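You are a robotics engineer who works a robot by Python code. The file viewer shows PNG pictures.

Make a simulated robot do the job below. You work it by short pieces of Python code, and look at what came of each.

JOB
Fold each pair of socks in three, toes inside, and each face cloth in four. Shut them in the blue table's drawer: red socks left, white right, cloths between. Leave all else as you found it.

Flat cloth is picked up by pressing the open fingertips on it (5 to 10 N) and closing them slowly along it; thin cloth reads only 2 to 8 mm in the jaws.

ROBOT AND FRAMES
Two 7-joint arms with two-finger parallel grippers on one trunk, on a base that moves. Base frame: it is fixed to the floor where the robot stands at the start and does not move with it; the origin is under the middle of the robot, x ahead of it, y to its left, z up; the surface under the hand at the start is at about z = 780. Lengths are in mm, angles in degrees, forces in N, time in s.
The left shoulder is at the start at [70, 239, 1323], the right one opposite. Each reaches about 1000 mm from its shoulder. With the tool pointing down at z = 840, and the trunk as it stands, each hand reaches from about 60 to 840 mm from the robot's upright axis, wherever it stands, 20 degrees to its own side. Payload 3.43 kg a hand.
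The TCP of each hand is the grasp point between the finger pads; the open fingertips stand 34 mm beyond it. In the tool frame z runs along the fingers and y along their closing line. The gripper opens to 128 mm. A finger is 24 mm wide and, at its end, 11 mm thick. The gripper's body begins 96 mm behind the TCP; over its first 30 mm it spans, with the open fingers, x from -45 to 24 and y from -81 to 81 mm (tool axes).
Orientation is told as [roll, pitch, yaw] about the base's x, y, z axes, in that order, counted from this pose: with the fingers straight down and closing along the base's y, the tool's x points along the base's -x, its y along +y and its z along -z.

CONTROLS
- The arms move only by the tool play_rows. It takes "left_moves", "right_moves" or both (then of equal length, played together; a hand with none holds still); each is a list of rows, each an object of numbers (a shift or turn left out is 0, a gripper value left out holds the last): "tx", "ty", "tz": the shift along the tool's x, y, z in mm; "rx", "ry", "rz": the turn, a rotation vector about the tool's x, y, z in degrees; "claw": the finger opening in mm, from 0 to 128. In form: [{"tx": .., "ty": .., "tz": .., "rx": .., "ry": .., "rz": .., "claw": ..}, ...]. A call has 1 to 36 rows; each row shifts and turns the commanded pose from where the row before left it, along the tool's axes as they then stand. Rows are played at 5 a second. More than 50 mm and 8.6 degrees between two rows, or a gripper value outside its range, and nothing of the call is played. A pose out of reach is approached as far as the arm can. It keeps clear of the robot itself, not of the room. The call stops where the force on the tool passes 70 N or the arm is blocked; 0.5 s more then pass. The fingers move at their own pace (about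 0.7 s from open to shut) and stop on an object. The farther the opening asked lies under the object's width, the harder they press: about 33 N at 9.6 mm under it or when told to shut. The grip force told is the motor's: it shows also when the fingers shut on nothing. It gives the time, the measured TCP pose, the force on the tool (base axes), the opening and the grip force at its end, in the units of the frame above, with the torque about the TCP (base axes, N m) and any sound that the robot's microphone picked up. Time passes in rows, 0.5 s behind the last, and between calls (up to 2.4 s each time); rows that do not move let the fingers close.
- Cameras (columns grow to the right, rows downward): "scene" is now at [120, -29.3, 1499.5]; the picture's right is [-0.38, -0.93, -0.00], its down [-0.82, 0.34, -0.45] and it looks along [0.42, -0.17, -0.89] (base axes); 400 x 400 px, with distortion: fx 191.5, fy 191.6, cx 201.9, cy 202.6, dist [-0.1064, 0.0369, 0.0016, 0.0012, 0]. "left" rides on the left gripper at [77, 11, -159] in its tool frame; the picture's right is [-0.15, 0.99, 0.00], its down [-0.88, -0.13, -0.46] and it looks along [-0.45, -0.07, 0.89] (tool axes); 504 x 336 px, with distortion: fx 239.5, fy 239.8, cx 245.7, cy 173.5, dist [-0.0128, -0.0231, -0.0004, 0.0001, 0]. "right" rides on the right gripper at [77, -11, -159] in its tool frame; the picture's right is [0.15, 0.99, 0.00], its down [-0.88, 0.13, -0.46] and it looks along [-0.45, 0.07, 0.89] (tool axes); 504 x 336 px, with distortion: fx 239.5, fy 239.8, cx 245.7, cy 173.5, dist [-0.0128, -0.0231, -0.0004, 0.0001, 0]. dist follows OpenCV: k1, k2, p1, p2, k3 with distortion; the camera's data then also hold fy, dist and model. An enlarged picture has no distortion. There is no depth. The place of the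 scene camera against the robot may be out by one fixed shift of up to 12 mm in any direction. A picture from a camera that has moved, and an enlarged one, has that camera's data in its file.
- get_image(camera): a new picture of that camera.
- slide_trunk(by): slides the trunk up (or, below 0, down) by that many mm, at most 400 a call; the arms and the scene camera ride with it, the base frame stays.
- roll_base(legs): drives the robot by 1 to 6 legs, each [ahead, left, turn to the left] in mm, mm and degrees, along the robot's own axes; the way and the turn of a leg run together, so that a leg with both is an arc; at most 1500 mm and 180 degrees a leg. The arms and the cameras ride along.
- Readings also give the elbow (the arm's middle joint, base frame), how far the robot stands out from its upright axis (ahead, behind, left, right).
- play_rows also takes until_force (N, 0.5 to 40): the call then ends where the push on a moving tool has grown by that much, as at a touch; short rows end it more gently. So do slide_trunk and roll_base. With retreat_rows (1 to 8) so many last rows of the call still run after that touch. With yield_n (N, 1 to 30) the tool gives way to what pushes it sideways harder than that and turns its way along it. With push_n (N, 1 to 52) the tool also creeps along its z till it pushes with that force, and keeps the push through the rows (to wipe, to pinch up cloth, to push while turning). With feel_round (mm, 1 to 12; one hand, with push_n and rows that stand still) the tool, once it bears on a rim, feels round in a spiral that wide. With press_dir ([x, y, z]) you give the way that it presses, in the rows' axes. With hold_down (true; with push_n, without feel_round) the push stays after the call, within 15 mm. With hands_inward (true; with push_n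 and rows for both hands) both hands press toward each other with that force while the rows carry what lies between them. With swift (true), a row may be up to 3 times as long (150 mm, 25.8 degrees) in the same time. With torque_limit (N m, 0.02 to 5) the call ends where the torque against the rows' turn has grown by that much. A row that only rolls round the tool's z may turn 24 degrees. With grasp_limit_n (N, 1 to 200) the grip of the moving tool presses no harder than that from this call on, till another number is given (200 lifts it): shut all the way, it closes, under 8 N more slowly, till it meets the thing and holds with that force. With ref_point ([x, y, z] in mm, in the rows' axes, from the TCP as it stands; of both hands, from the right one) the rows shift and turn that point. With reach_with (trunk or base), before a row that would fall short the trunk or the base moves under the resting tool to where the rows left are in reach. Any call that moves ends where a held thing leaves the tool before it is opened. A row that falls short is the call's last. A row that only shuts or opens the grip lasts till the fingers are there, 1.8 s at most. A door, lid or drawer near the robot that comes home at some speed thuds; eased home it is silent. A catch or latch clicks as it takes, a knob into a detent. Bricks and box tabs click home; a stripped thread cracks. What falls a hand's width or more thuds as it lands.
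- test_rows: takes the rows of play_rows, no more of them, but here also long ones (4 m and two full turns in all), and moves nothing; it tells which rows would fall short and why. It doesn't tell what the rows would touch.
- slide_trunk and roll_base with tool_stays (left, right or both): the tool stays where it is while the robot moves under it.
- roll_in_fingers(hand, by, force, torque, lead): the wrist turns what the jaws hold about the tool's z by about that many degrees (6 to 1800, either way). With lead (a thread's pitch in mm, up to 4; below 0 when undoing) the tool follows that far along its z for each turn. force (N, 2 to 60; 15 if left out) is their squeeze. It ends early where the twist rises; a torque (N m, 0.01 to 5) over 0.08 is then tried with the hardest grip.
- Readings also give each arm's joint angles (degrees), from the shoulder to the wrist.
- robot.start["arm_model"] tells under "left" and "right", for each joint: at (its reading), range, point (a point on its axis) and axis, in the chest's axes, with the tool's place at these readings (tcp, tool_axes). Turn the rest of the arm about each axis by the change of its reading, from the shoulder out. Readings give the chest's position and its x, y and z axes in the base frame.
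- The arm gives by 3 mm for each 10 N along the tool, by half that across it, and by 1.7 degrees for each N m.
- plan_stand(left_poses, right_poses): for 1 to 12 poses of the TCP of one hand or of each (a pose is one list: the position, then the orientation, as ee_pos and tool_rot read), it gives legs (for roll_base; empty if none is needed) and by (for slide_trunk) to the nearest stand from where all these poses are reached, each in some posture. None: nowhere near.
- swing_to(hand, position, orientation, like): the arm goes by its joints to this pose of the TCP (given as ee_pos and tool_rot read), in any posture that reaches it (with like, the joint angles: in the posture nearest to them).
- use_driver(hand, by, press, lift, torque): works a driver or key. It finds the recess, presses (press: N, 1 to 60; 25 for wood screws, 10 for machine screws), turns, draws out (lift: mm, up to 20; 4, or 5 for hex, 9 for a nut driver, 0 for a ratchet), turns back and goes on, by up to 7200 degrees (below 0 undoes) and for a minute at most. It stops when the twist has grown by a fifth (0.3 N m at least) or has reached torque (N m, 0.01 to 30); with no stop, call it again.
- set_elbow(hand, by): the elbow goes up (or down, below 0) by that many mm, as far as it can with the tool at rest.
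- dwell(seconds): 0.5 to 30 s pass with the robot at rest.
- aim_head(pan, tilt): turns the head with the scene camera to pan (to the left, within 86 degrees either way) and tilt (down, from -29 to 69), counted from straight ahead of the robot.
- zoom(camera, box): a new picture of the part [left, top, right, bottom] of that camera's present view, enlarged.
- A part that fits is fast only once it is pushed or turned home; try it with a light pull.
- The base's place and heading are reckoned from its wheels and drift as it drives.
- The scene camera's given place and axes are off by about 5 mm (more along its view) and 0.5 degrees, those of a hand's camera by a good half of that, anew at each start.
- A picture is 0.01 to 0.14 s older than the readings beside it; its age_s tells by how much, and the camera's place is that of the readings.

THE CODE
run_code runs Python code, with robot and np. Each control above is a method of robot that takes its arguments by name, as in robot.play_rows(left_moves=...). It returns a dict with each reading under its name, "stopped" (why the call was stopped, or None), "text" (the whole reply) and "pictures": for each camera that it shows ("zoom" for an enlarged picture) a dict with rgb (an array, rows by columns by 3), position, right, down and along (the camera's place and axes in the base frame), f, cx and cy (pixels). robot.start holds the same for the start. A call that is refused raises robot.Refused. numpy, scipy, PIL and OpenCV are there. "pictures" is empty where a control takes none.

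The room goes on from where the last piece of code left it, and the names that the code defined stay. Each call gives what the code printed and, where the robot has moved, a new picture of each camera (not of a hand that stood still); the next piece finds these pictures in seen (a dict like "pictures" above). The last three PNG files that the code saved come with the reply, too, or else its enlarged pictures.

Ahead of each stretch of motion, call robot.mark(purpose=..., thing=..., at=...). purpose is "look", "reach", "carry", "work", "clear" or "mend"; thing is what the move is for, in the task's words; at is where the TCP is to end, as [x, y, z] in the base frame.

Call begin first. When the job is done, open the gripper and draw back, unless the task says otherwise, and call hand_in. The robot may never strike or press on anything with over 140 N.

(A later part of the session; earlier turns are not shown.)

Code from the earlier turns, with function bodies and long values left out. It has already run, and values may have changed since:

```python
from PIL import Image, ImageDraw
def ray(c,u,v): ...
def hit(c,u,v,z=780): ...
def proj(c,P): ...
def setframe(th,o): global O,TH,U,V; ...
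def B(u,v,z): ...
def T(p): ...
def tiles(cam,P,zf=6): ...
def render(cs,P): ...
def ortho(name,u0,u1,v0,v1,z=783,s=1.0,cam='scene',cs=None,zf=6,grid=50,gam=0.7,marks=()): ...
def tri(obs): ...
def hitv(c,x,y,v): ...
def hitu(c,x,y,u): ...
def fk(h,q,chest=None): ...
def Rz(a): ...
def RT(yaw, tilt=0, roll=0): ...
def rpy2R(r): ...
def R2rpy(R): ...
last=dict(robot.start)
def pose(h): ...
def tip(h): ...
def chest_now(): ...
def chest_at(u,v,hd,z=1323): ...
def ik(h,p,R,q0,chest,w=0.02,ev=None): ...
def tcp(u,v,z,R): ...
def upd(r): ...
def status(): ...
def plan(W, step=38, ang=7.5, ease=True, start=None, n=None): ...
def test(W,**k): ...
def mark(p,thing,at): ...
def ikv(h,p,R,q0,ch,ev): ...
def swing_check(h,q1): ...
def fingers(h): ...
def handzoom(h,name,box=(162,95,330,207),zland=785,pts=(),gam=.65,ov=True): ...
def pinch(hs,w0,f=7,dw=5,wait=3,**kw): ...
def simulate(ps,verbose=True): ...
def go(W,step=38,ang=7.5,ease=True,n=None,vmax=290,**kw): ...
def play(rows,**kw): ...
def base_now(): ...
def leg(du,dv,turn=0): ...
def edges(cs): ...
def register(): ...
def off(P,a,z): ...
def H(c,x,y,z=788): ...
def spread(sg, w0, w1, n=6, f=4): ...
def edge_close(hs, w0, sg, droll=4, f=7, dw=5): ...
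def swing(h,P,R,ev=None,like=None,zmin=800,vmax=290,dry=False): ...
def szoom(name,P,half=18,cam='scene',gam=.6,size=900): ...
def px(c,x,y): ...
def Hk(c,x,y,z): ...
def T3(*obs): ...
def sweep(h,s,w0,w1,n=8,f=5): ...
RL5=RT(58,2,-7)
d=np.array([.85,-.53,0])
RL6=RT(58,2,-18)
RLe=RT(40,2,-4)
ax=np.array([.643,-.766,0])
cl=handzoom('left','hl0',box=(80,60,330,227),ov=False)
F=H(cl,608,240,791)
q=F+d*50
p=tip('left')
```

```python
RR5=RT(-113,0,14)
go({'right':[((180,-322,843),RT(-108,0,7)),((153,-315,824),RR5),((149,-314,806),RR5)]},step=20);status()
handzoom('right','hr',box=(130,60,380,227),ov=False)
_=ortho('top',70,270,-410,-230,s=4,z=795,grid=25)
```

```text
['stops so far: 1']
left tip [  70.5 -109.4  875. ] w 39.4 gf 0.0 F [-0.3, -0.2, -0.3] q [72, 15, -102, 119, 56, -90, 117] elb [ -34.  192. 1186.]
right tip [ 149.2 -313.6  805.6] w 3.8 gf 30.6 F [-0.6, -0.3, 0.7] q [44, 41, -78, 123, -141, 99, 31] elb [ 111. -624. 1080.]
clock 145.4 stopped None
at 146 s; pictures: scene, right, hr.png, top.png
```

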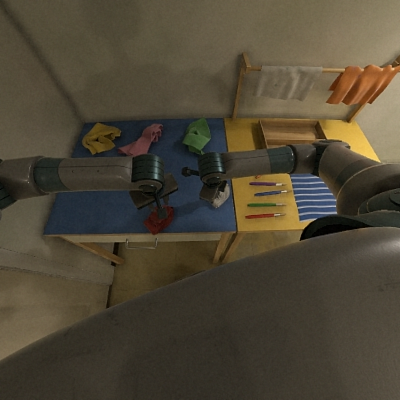

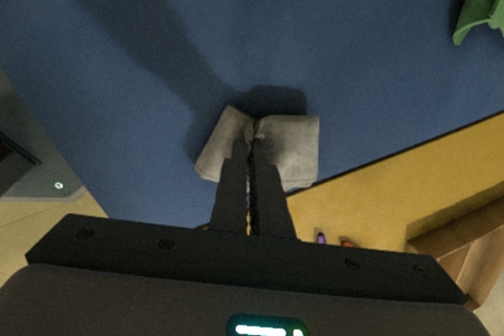

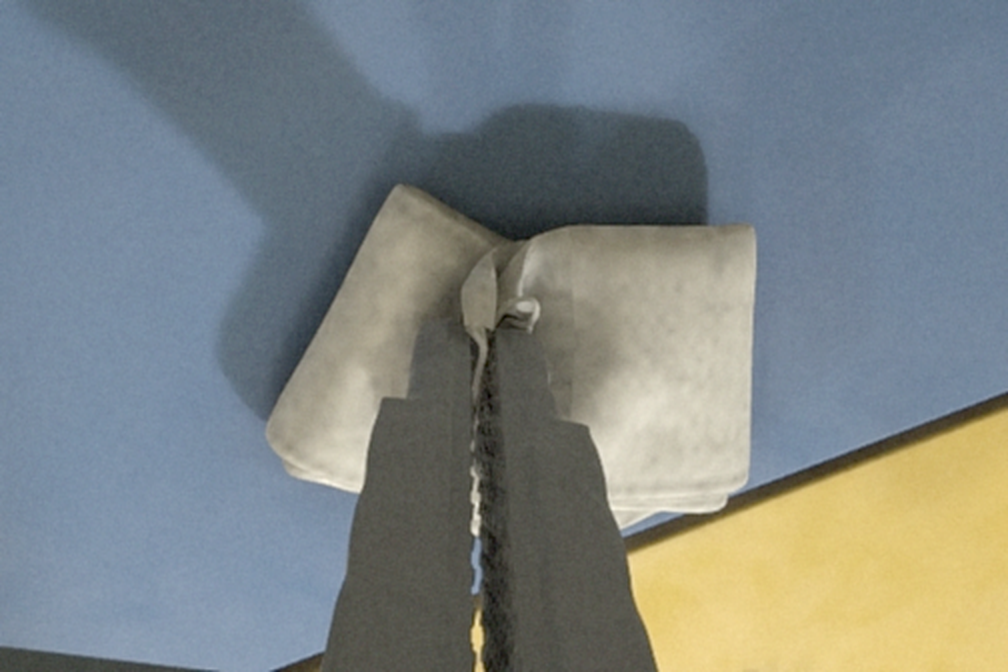

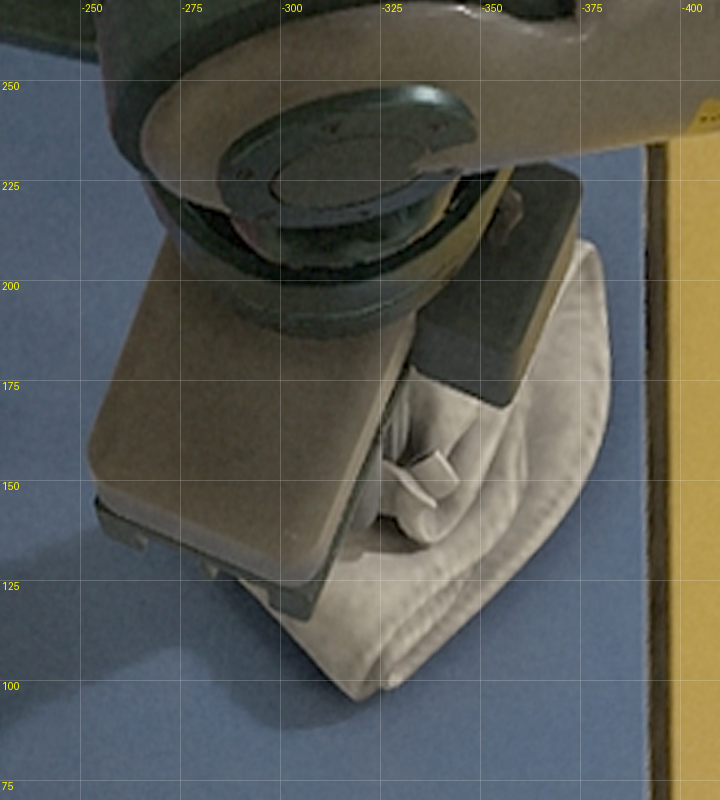

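```python
mark('clear','white socks',(150,-310,880))
p=tip('right');d=np.array([-.92,.39,0]);RR6=RT(-113,0,2)
go({'right':[(p+d*6+[0,0,5],RT(-113,0,8),15)]},n=2,ease=False)
go({'right':[(p+d*20+[0,0,6],RR6),(p+d*34+[0,0,6],RR6),(p+d*36+[0,0,28],RR6),((150,-320,885),RT(-110,0,-3),40)]},step=16);status()
handzoom('right','hr',box=(150,40,380,193),ov=False)
s1=szoom('z1',(165,-325,795),20)
```

```text
['stops so far: 1']
['stops so far: 1']
left tip [  70.5 -109.4  875. ] w 39.4 gf 0.1 F [0.1, 0.0, -0.6] q [72, 15, -102, 119, 56, -90, 117] elb [ -34.  192. 1186.]
right tip [ 149.6 -320.6  885.4] w 40.8 gf 0.0 F [-1.0, 0.3, -0.8] q [50, 48, -67, 124, -114, 95, 20] elb [ 125. -663. 1132.]
clock 148.9 stopped None
at 149 s; pictures: scene, right, hr.png, z1.png
```

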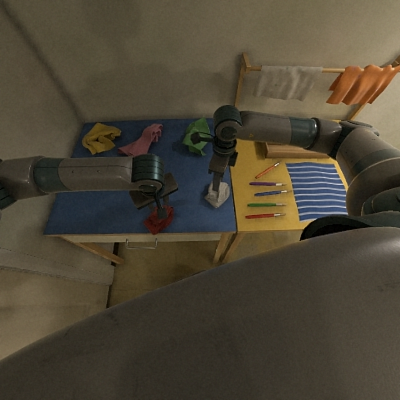

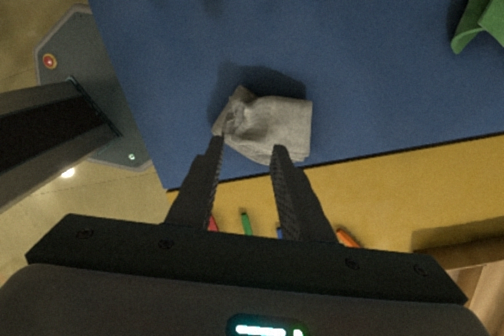

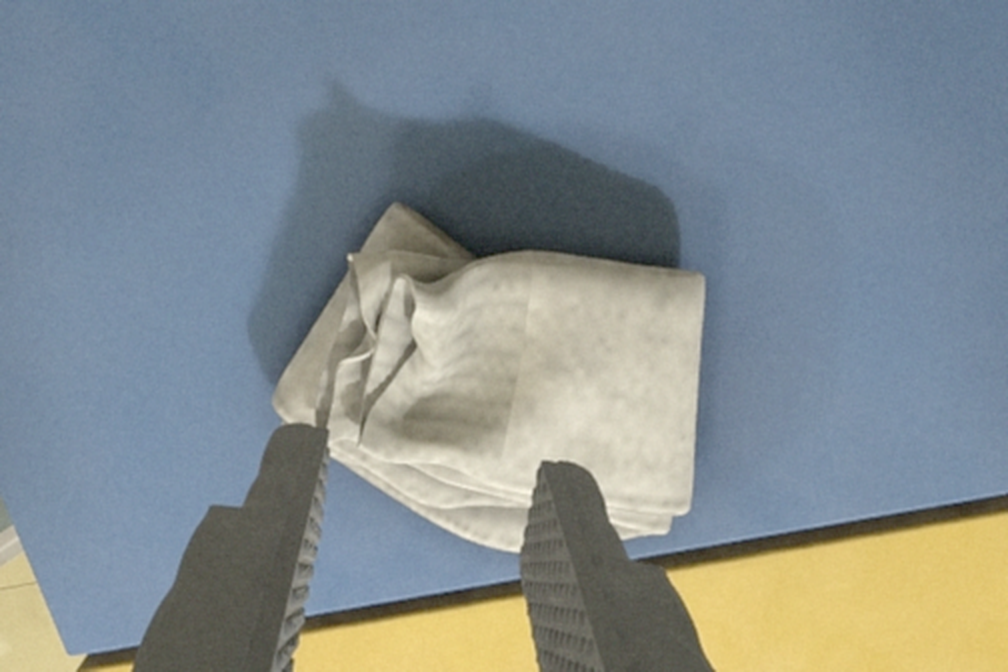

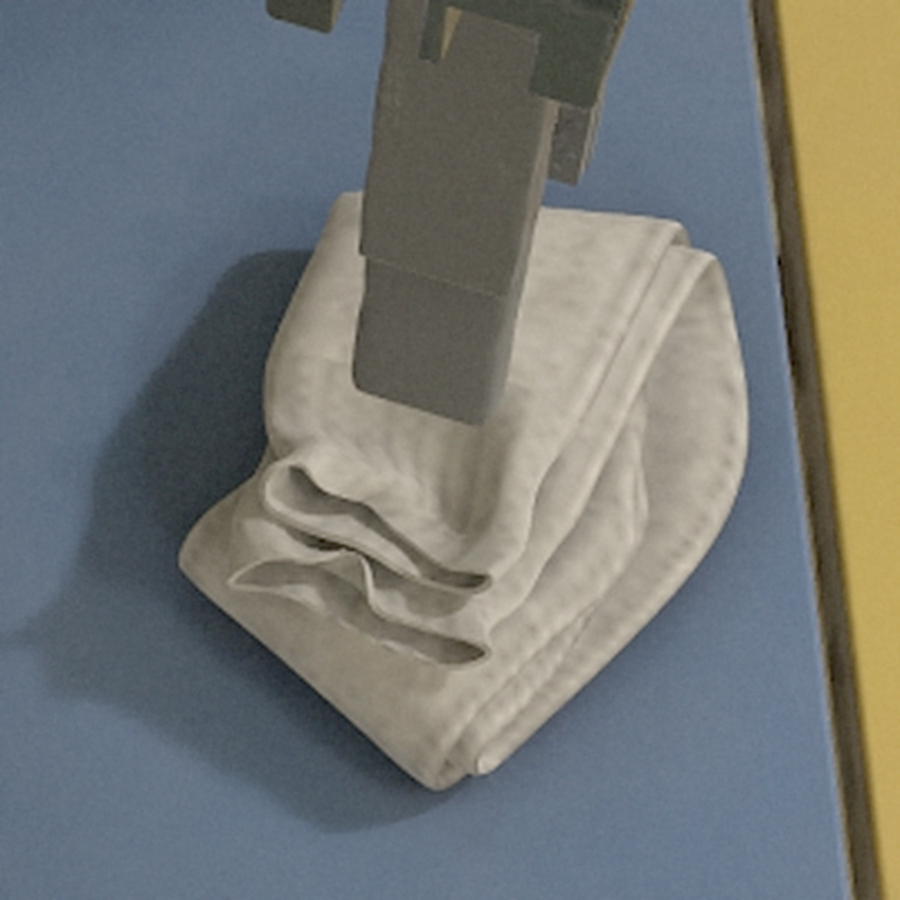

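```python
c=robot.get_image(camera='right')['pictures']['right']
Image.fromarray((255*(c['rgb']/255.)**.6).astype(np.uint8)).resize((1260,840),Image.LANCZOS).save('r.png')
bx,by,bh=last['robot x, y, heading']
def rob(p): return (Rz(-bh)@(np.array(p)-[bx,by,0])).round()
for z in (200,250,300): print(z,rob(hit(c,72,78,z)),rob(hit(c,121,135,z)),rob(hit(c,50,62,z)),rob(hit(c,140,170,z)),rob(hit(c,90,8,z)))
def hitx(c,x,y,Y):
    d=Rz(-bh)@ray(c,x,y);p=Rz(-bh)@(np.array(c['position'])-[bx,by,0]);return (p+d*(Y-p[1])/d[1]).round()
for Y in (60,80,100): print(Y,hitx(c,0,93,Y),hitx(c,70,80,Y),hitx(c,0,178,-Y),hitx(c,110,135,-Y))
print(base_now())
```

```text
200 [-98. 136. 200.] [ -97. -118.  200.] [-127.  221.  200.] [-139. -271.  200.] [123. 248. 200.]
250 [-64. 118. 250.] [ -62. -121.  250.] [-91. 199. 250.] [-102. -265.  250.] [145. 224. 250.]
300 [-29. 101. 300.] [ -28. -124.  300.] [-55. 177. 300.] [ -65. -260.  300.] [167. 200. 300.]
60 [ 40.  60. 627.] [ 42.  60. 417.] [-112.  -60.  649.] [-417.  -60. -185.]
80 [ -0.  80. 588.] [  2.  80. 359.] [ -1. -80. 726.] [-251.  -80.   42.]
100 [-41. 100. 549.] [-39. 100. 302.] [ 110. -100.  803.] [ -86. -100.  268.]
(np.float64(-361.71206631738704), np.float64(-270.80605444511673), np.float64(21.00783490572971))
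at 149 s; pictures: r.png
```

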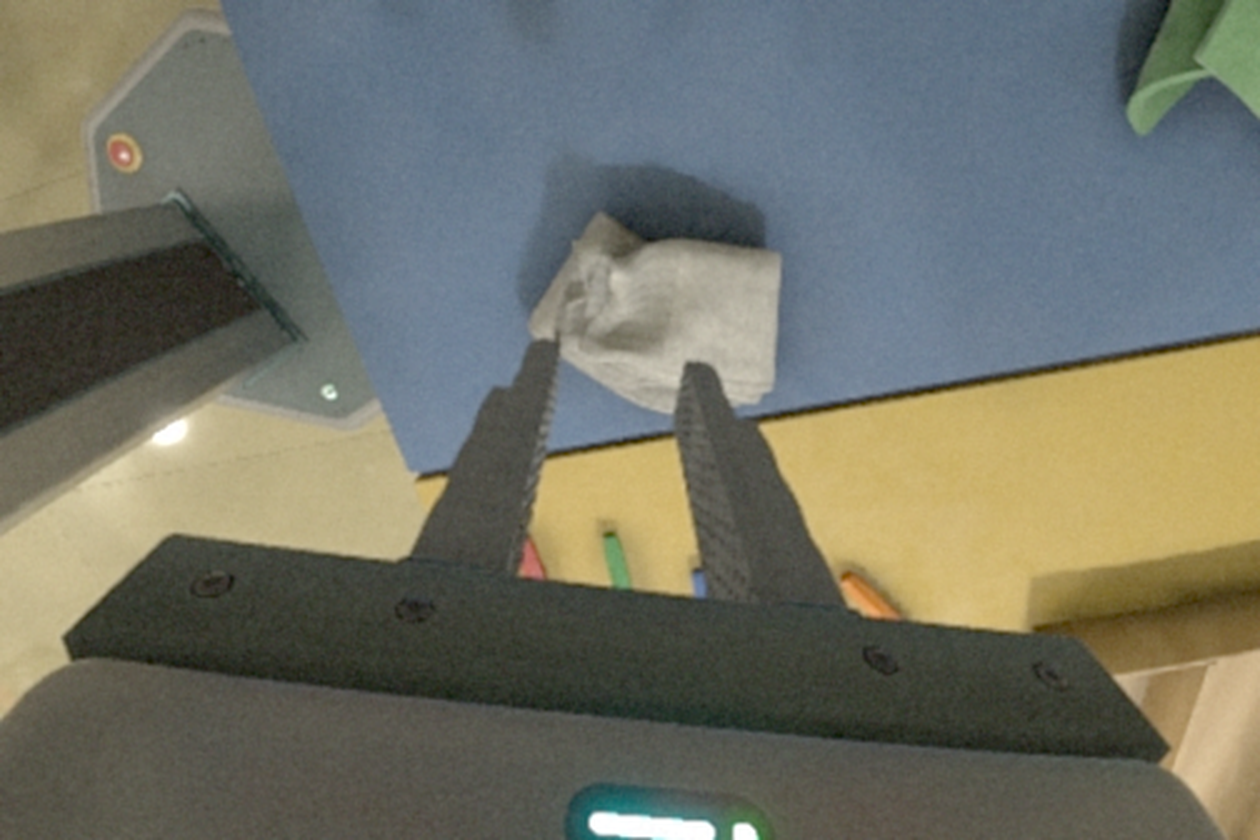

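```python
def drive(u,v,hd,**kw):
    u0,v0,h0=base_now();t=hd-h0;a=np.radians(h0+t/2);du,dv=u-u0,v-v0
    k=1/np.sinc(np.radians(t)/2/np.pi)
    r=upd(robot.roll_base(legs=[[float(k*(du*np.cos(a)+dv*np.sin(a))),float(k*(-du*np.sin(a)+dv*np.cos(a))),float(t)]],**kw))
    if r['stopped']: print(r['text'])
    print('base',np.round(base_now(),1))
mark('reach','drawer',(-37,30,700))
drive(-410,-130,0)
upd(robot.aim_head(pan=0,tilt=62))
register();status();print(base_now())
cs4,_=ortho('top',-100,680,-420,420,s=1.4)
```

```text
base [-405.7 -132.3    0. ]
reg du,dv,dth -0.7 -2.0 0.13 43 31 [0.14 0.11]
left tip [  52.4 -132.   875. ] w 39.4 gf 0.0 F [0.2, 0.1, 0.6] q [72, 15, -102, 119, 56, -90, 117] elb [  63.  188. 1186.]
right tip [  50.6 -357.2  885.3] w 40.8 gf 0.1 F [-0.2, 0.0, 0.1] q [50, 48, -67, 123, -114, 96, 20] elb [ -96. -667. 1132.]
clock 151.9 stopped None
(np.float64(-407.2436011946228), np.float64(-126.70484798606428), np.float64(-0.32073516998023166))
at 152 s; pictures: scene, right, left, top.png
```

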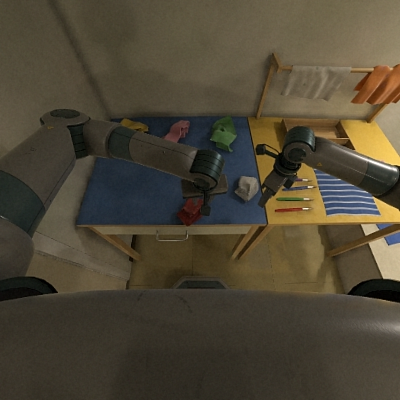

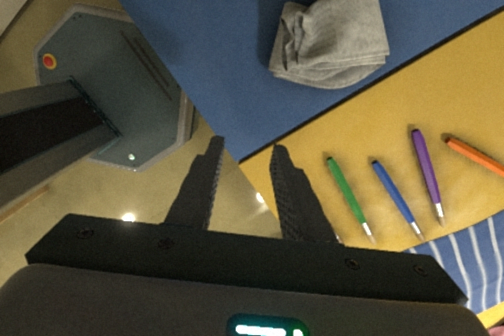

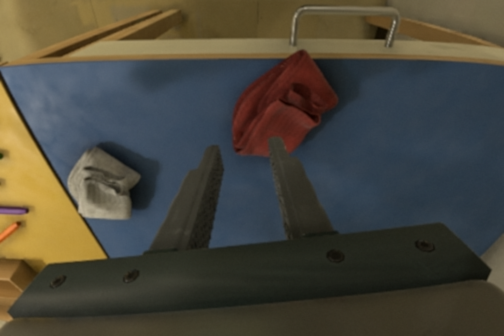

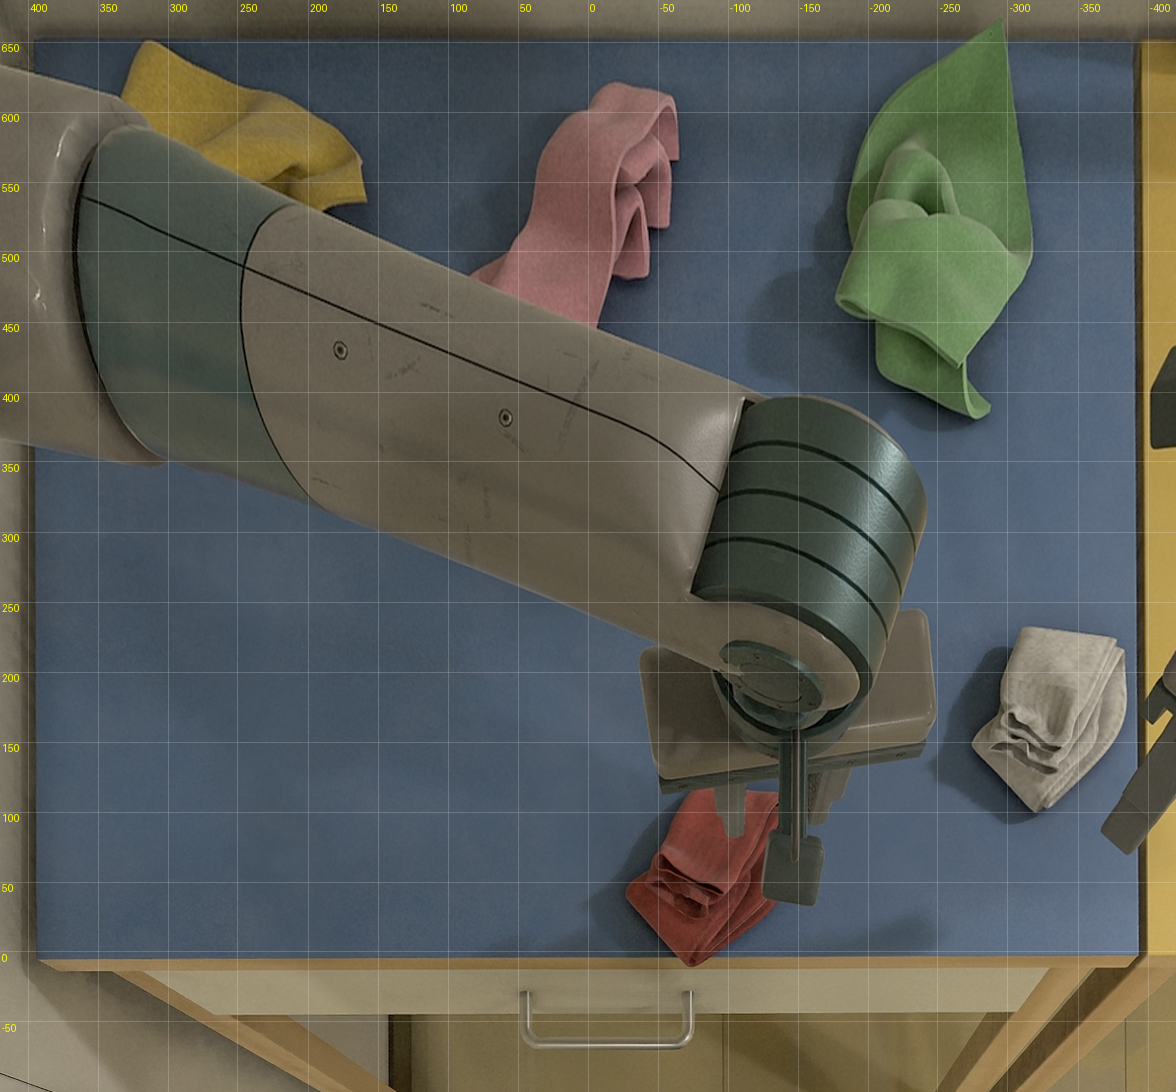

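```python
a=szoom('z1',(-25,0,700),24);b=szoom('z2',(-25,0,700),42,'left')
ch=chest_now()
for yaw,roll in [(90,-20),(90,-35),(-90,20),(-90,35)]:
    R=RT(yaw,0,roll);q=np.array([0,20,-10,110,20,-90,yaw*.9])
    for u in (-37,-170,-300):
        q,e,pts=ikv('left',tcp(u,25,685,R),R,q,ch,200);print(yaw,roll,u,q.round(),round(e,1),pts[3].round(),pts[5].round())
```

```text
90 -20 -37 [-15.  14. -28. 120.  -6. -83. 121.] 0.0 [-417.  200.  909.] [-129.   25.  939.]
90 -20 -170 [-35.  14. -28. 129. -16. -75. 122.] 0.0 [-551.  200.  960.] [-262.   25.  939.]
90 -20 -300 [-54.  14. -28. 129. -28. -59. 126.] 0.0 [-659.  200. 1052.] [-392.   25.  939.]
90 -35 -37 [-24.  14. -28. 120. -19. -63. 126.] 0.0 [-481.  200.  927.] [-192.   25.  906.]
90 -35 -170 [-43.  14. -28. 124. -32. -52. 131.] 0.0 [-600.  200.  994.] [-325.   25.  906.]
90 -35 -300 [-59.  14. -28. 121. -52. -38. 146.] 0.0 [-683.  200. 1084.] [-455.   25.  906.]
-90 20 -37 [-15.  14. -28. 120.  -6. -83. -59.] 0.0 [-417.  200.  909.] [-129.   25.  939.]
-90 20 -170 [-35.  14. -28. 129. -16. -75. -58.] 0.0 [-551.  200.  960.] [-262.   25.  939.]
-90 20 -300 [-54.  14. -28. 129. -28. -59. -54.] 0.0 [-659.  200. 1052.] [-392.   25.  939.]
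-90 35 -37 [-24.  14. -28. 120. -19. -63. -54.] 0.0 [-480.  200.  927.] [-192.   25.  906.]
-90 35 -170 [-43.  14. -28. 124. -32. -52. -49.] 0.0 [-600.  200.  994.] [-325.   25.  906.]
-90 35 -300 [-59.  14. -28. 121. -52. -38. -33.] 0.0 [-683.  200. 1084.] [-455.   25.  906.]
at 152 s; pictures: z1.png, z2.png
```

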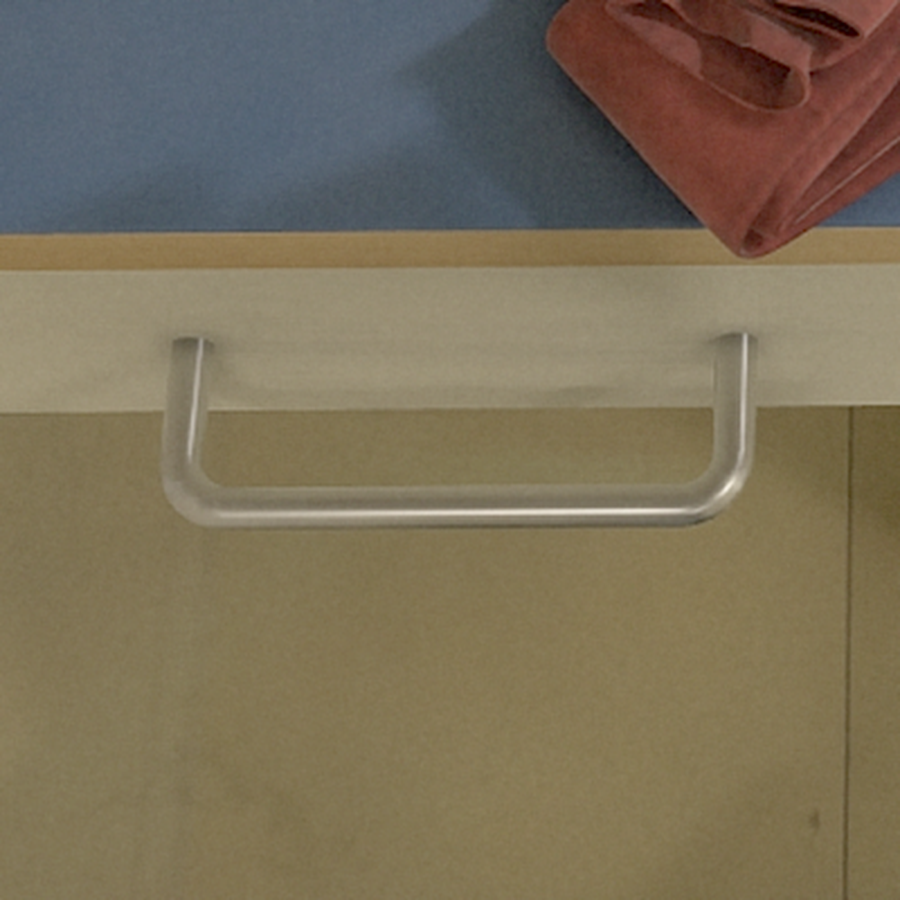

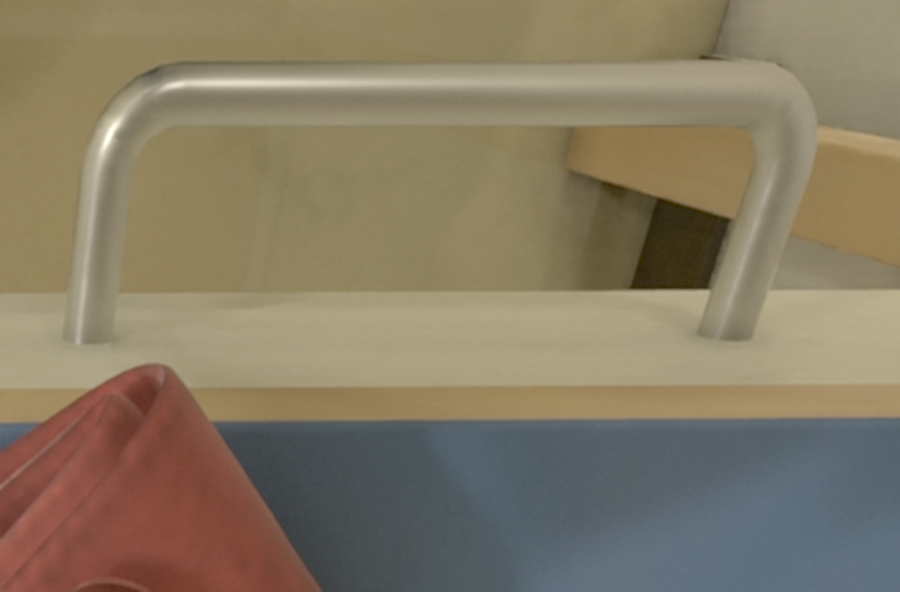

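```python
print(T3((a,191,343),(b,726,336)),T3((a,735,338),(b,90,340)),T3((a,193,497),(b,778,98)),T3((a,725,494),(b,130,107)))
print(Hk(a,460,506,700),Hk(b,470,93,700),Hk(b,470,420,780),Hk(a,460,231,780))
RH=RT(90,0,-18)
swing('left',(-75,10,790),RH,ev=200,like=[0,20,-10,110,20,-90,100],dry=True)
```

```text
(array([  0.1,  65. , 702.2]), array([0.7, 0.7])) (array([  2.4, -63.3, 697.4]), array([1., 1.])) (array([-38.4,  60.1, 701.6]), array([0.5, 0.5])) (array([-36.9, -62.2, 700.9]), array([1.2, 1.2]))
[-39.9  -1.6 700. ] [-39.    2.2 700. ] [ -1.6 -17.4 780. ] [ -2.7 -10.3 780. ]
swing [ -12.   14.  -34.  139.   -6. -106.  124.] 0.0 elbow [-400.  200.  906.] min z 790.0 max elbow v 200.0
[[  49. -131.  877.   64.  188. 1185.   -8. -139. 1140.]
 [  20. -175.  871.   34.  187. 1118.  -33. -144. 1134.]
 [   2. -206.  873.   -6.  187. 1057.  -53. -140. 1129.]
 [  -7. -218.  875.  -56.  188. 1004.  -68. -129. 1123.]
 [  -8. -210.  873. -116.  189.  961.  -80. -111. 1113.]
 [  -9. -182.  861. -181.  191.  929.  -93.  -87. 1100.]
 [ -16. -134.  841. -252.  193.  908. -109.  -58. 1083.]
 [ -36.  -68.  815. -326.  196.  900. -130.  -25. 1064.]
 [ -75.   10.  790. -400.  200.  906. -158.   10. 1047.]]
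at 152 s; pictures: none, as the robot has not moved
```

```python
mark('reach','drawer',(-33,5,683))
swing('left',(-72,5,815),RH,ev=200,like=[0,20,-10,110,20,-90,100])
go({'left':[((-56,5,752),RH,28),((-45,5,718),RH)]});status()
handzoom('left','hl',box=(120,60,380,233),zland=700,pts=[(-39,5,700),(-39,30,700),(-39,-20,700)])
```

```text
swing [  -9.   14.  -36.  141.   -5. -112.  126.] 0.0 elbow [-374.  200.  903.] min z 815.0 max elbow v 200.0
['stops so far: 1']
left tip [-44.8   4.9 718.3] w 27.4 gf 0.0 F [-0.1, 0.9, -0.4] q [-12, 15, -33, 126, -4, -93, 126] elb [-394.  206.  907.]
right tip [  50.5 -356.9  885.4] w 40.8 gf 0.0 F [-0.2, -0.2, -0.2] q [50, 48, -67, 123, -114, 95, 20] elb [ -95. -667. 1132.]
clock 158.6 stopped None
at 159 s; pictures: scene, left, hl.png
```

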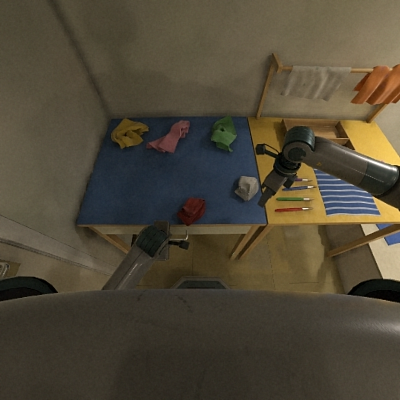

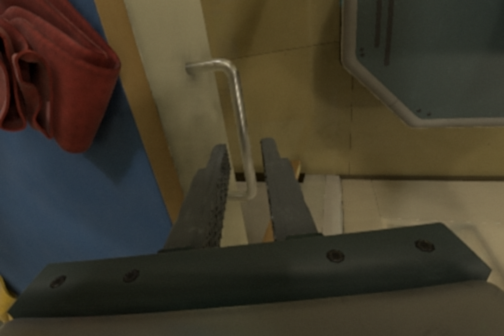

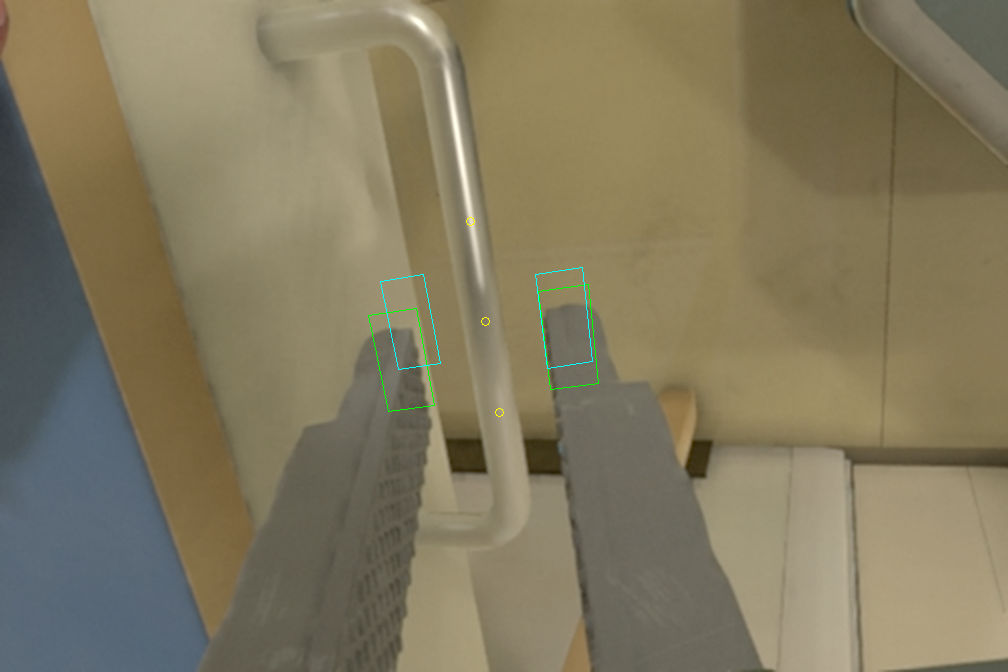

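```python
go({'left':[((-32.8,5,681),RH)]},step=16)
play({'left':[{'claw':0}]});status()
test({'left':[((-300,5,681),RH)]},step=20)
mark('work','drawer',(-300,5,681))
p=tip('left')
go({'left':[(p+[-25,0,0],RH)]},n=5,ease=False,until_force=40,yield_n=8);status()
```

```text
['stops so far: 1']
['stops so far: 1']
left tip [-31.7   4.6 681.6] w 9.8 gf 33.4 F [2.3, -1.8, -0.3] q [-11, 14, -33, 119, -5, -86, 126] elb [-391.  200.  905.]
right tip [  50.7 -357.2  885.3] w 40.8 gf 0.1 F [-0.4, -0.2, 0.2] q [50, 48, -67, 123, -114, 95, 20] elb [ -95. -667. 1132.]
clock 161.2 stopped None
rows 15
 sim left err 0.0 elbow v max 250 min z 906 end [-604.  250. 1013.] q [-44, 22, -42, 128, -30, -70, 140]
every row is in reach
['stops so far: 1']
left tip [-49.2   4.3 681.7] w 9.8 gf 32.8 F [15.1, -10.0, -0.7] q [-14, 15, -33, 120, -7, -85, 127] elb [-412.  203.  909.]
right tip [  51.2 -357.3  885. ] w 40.8 gf 0.1 F [-0.3, -0.1, -0.3] q [50, 48, -67, 123, -114, 95, 20] elb [ -95. -667. 1132.]
clock 162.8 stopped None
at 163 s; pictures: scene, left
```

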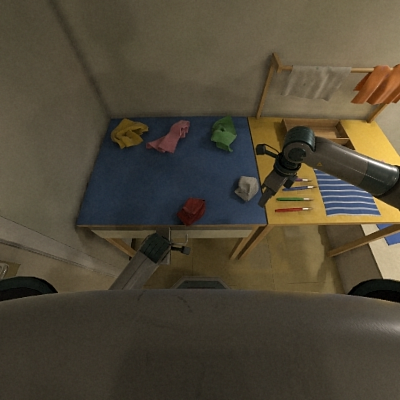

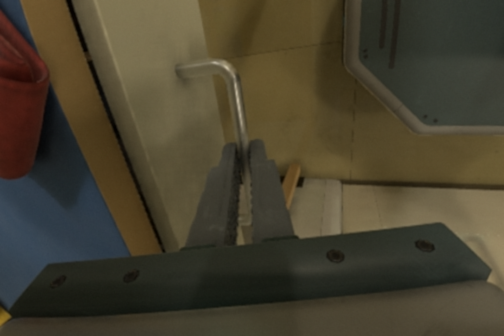

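```python
p=tip('left')
go({'left':[(p+[-130,0,0],RH)]},step=18,yield_n=8);status()
p=tip('left')
go({'left':[((-295,p[1],p[2]),RH)]},step=12,ease=False,until_force=20,yield_n=8);status()
```

```text
['stops so far: 1']
left tip [-179.     2.7  681.7] w 9.8 gf 33.2 F [14.1, -15.5, -3.3] q [-32, 17, -35, 128, -17, -78, 130] elb [-532.  218.  954.]
right tip [  51.4 -357.3  884.9] w 40.8 gf 0.0 F [-0.4, 0.0, -0.4] q [50, 48, -67, 123, -114, 95, 20] elb [ -95. -667. 1132.]
clock 165.3 stopped None
['stops so far: 1']
left tip [-293.7    1.7  681.9] w 9.8 gf 32.8 F [15.3, -10.3, -4.1] q [-48, 17, -37, 128, -31, -67, 136] elb [-626.  220. 1023.]
right tip [  51.1 -357.2  885. ] w 40.8 gf 0.0 F [-0.4, 0.1, -0.4] q [50, 48, -67, 123, -114, 95, 20] elb [ -95. -667. 1132.]
clock 170.4 stopped None
at 170 s; pictures: scene, left
```

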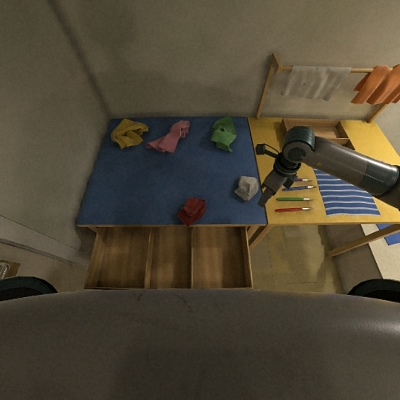

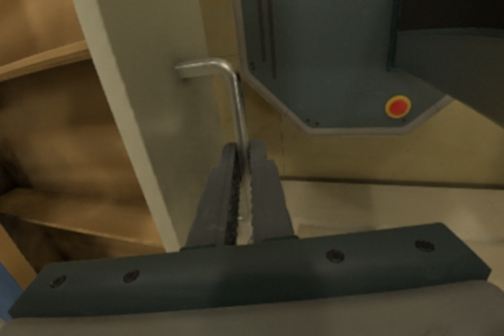

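```python
cs5,_=ortho('d1',-290,40,-380,380,z=740,s=1.7,grid=25,gam=.55)
ortho('d2',-290,40,-380,380,z=660,s=1.7,cs=cs5,grid=25,gam=.55)
cl=handzoom('left','hl',box=(0,0,400,267),ov=False,gam=.55)
```

```text
at 170 s; pictures: d1.png, d2.png, hl.png
```

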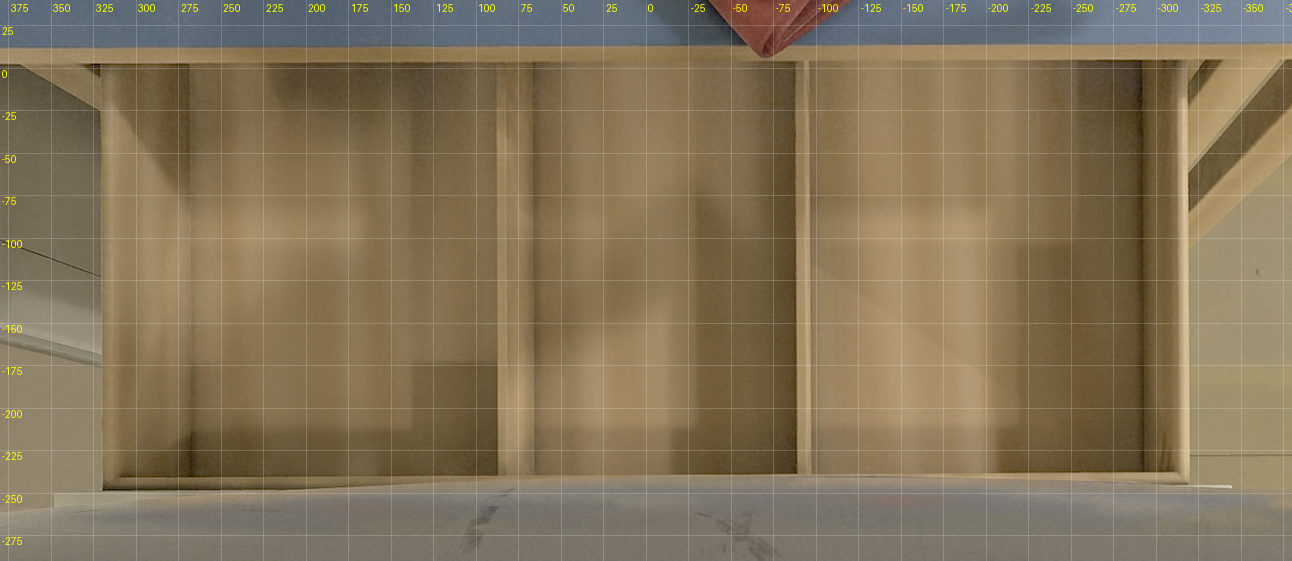

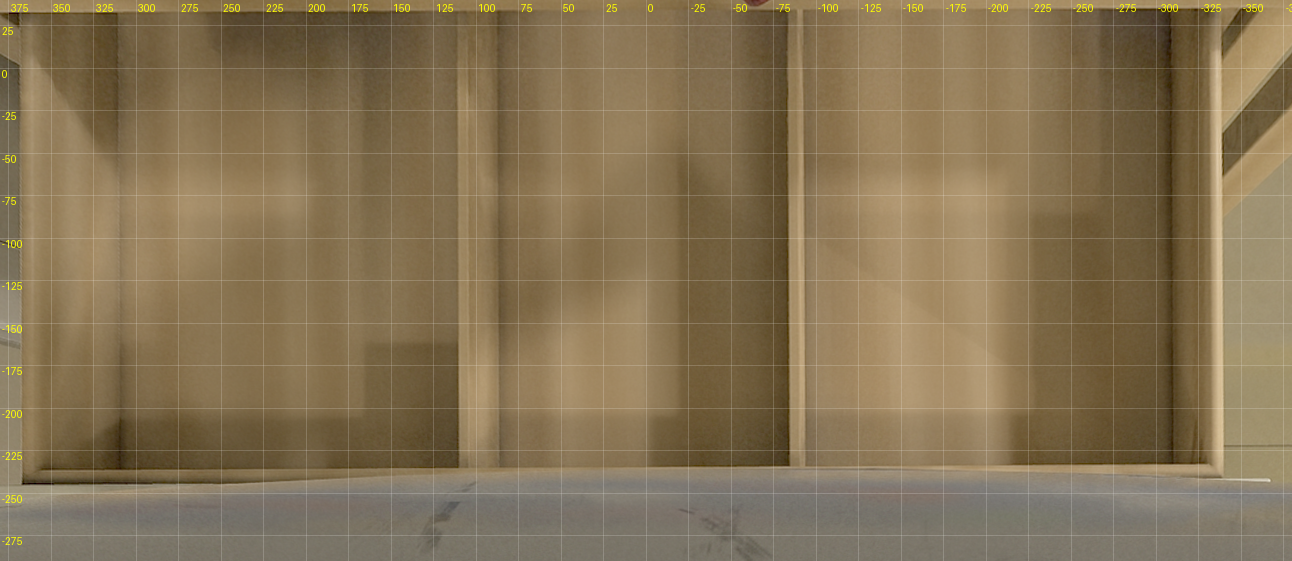

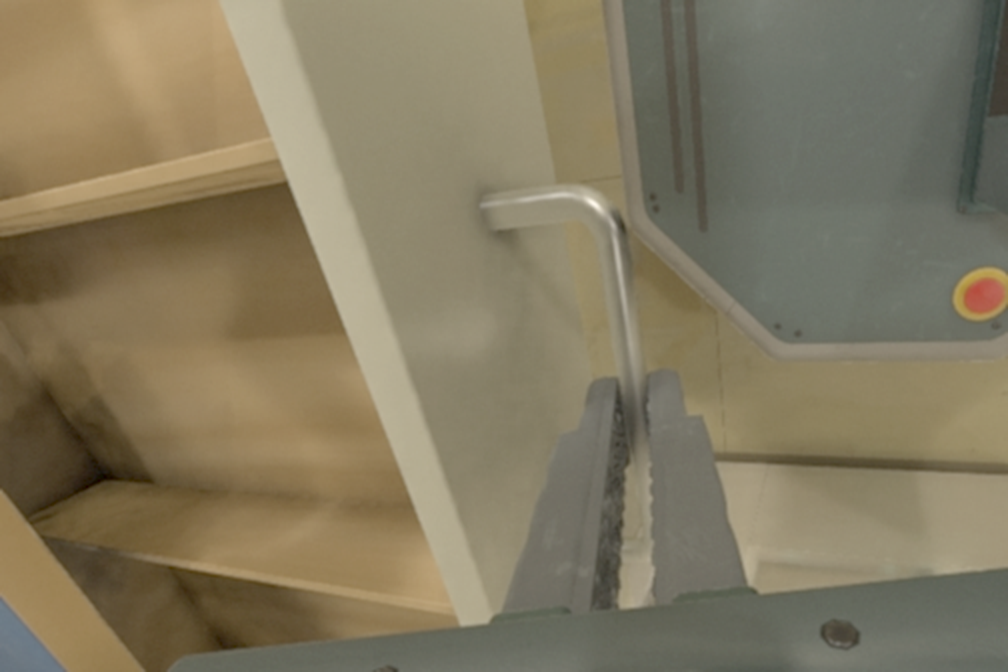

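```python
print(H(cl,105,480,662),H(cl,400,505,662),H(cl,35,520,725),H(cl,455,612,725))
_=ortho('b1',-40,160,-180,20,z=792,s=4,grid=25)
_=ortho('b2',60,260,-420,-220,z=792,s=4,grid=25)
```

```text
[175.6  94.  662. ] [-124.1   87.2  662. ] [119.   80.1 725. ] [-207.6   93.7  725. ]
at 170 s; pictures: b1.png, b2.png
```

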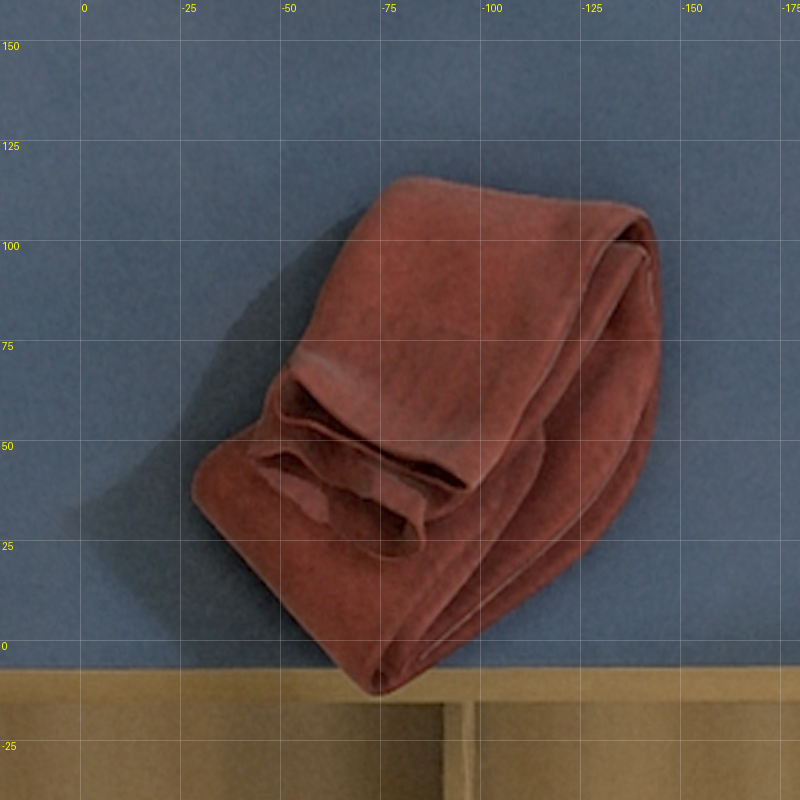

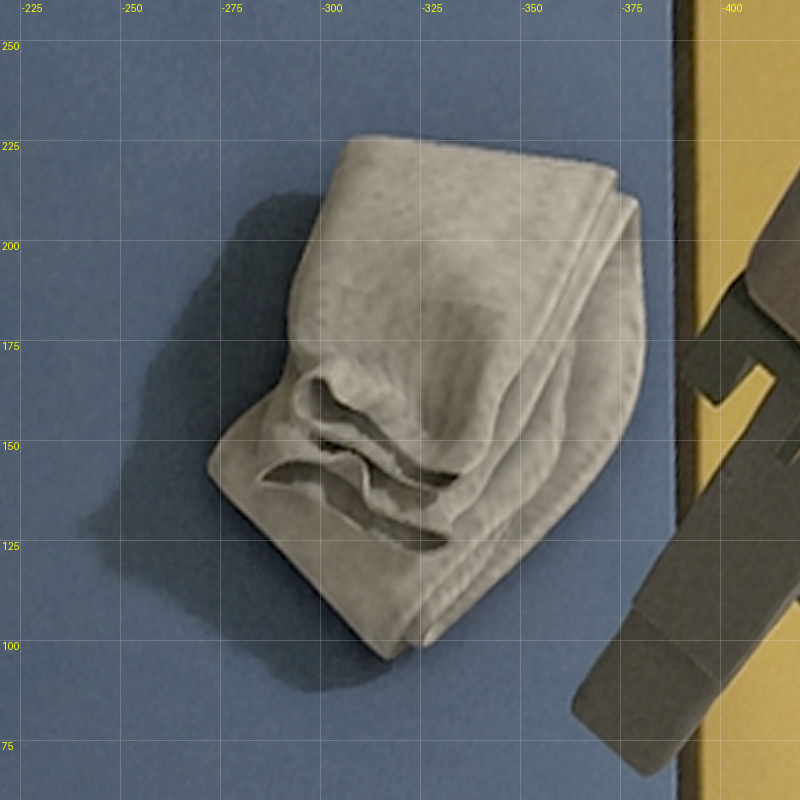

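```python
mark('clear','drawer',(-315,2,770))
p=tip('left')
play({'left':[{'claw':28}]})
RLb=RT(-26,8,0);RRb=RT(-200,0,0)
W={'left':[((p[0]-22,2,748),RH),((-290,5,790),RT(80,0,-16),40),((-120,-30,835),RT(30,5,-8),80),((50,-92,850),RLb,104),((54,-93,825),RLb)],
   'right':[(None,),(None,),((110,-345,875),RT(-165,0,0),70),((163,-334,855),RRb,100),((165,-334,828),RRb)]}
test(W)
```

```text
['stops so far: 1']
rows 20
 sim left err 42.2 elbow v max 233 min z 929 end [-280.  -62.  933.] q [4, -23, -12, 116, -22, -115, -24]
 sim right err 0.0 elbow v max -584 min z 1079 end [ -62. -584. 1079.] q [46, 34, -60, 98, -124, 96, 72]
left hand would fall short: row 4, 5, 6, 7, 8, 9, 10, 11, 12, 13, 14, 15, 16, 17, 18 (row 4: joint 4 at its end (1 is at the shoulder); short by 32.0 mm and 7.0 degrees; another posture of the arm reaches the last pose; with reach_with the robot looks for a place from which the rows are in reach)
at 173 s; pictures: scene, left
```

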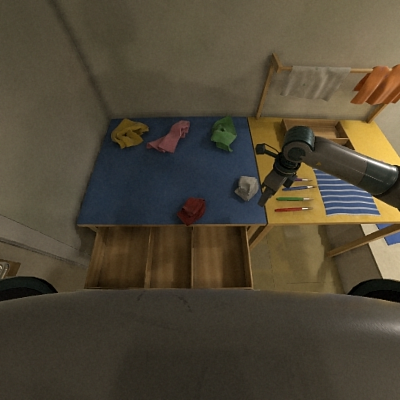

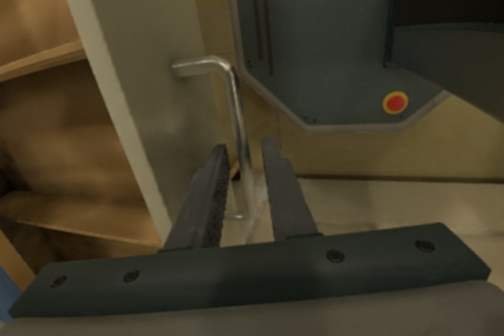

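```python
p=tip('left')
go({'left':[(p+[-9,0,27],RH)]})
r=upd(robot.slide_trunk(by=100));status();print(last['chest position'],last['trunk travel left (down, up)'])
W={'left':[((-200,-10,815),RT(60,5,-12),50),((-60,-55,845),RT(10,10,-4),90),((48,-92,850),RLb,104),((54,-93,825),RLb)],
   'right':[((80,-350,950),RT(-150,0,0),55),((130,-340,900),RT(-178,0,0),80),((163,-334,855),RRb,100),((165,-334,828),RRb)]}
test(W)
```

```text
['stops so far: 1']
left tip [-311.1    2.8  810.5] w 27.8 gf 0.1 F [-0.3, 0.6, -1.1] q [-50, 18, -38, 133, -31, -69, 134] elb [-639.  228. 1139.]
right tip [  50.9 -356.8  984.4] w 40.8 gf 0.3 F [0.0, 0.1, 0.0] q [50, 48, -67, 123, -114, 95, 19] elb [ -95. -666. 1231.]
clock 176.3 stopped None
[23.7, -129.4, 1421.6] [-902.0, 38.0]
rows 18
 sim left err 0.0 elbow v max 244 min z 1011 end [-151.  212. 1049.] q [24, 17, -59, 105, 26, -96, 35]
 sim right err 0.0 elbow v max -561 min z 1140 end [ -82. -561. 1140.] q [40, 31, -61, 87, -131, 86, 67]
every row is in reach
at 176 s; pictures: scene, right, left
```

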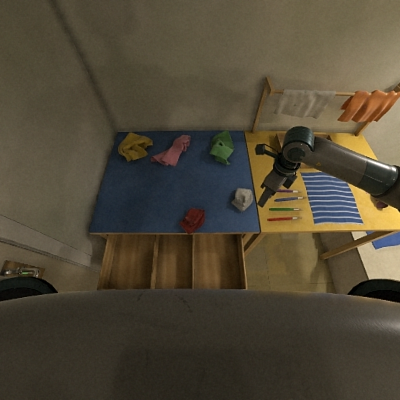

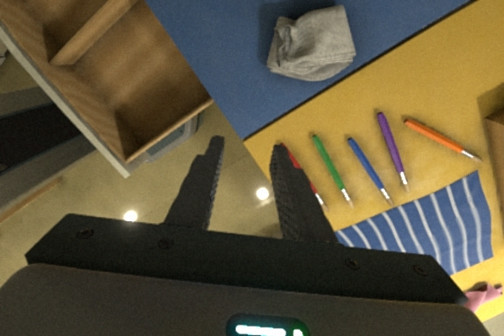

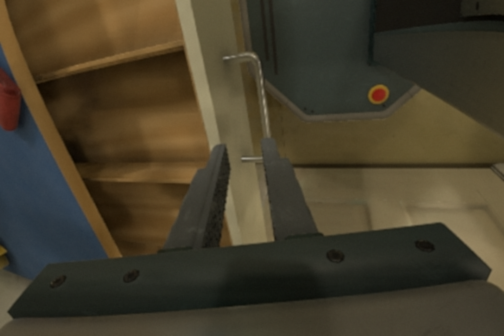

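```python
mark('reach','socks',(54,-93,783))
go(W);status()
handzoom('left','hl',box=(110,50,380,230),zland=783);handzoom('right','hr',box=(110,50,380,230),zland=783);
```

```text
['stops so far: 1']
left tip [ 53.4 -92.4 824.2] w 102.8 gf 0.1 F [-0.1, 0.0, 0.6] q [24, 18, -58, 106, 25, -96, 36] elb [-153.  214. 1048.]
right tip [ 164.7 -334.5  829.1] w 101.0 gf 0.1 F [0.5, 0.4, 0.6] q [40, 31, -61, 89, -131, 87, 68] elb [ -81. -565. 1140.]
clock 180.7 stopped None
at 181 s; pictures: scene, right, left, hl.png, hr.png
```

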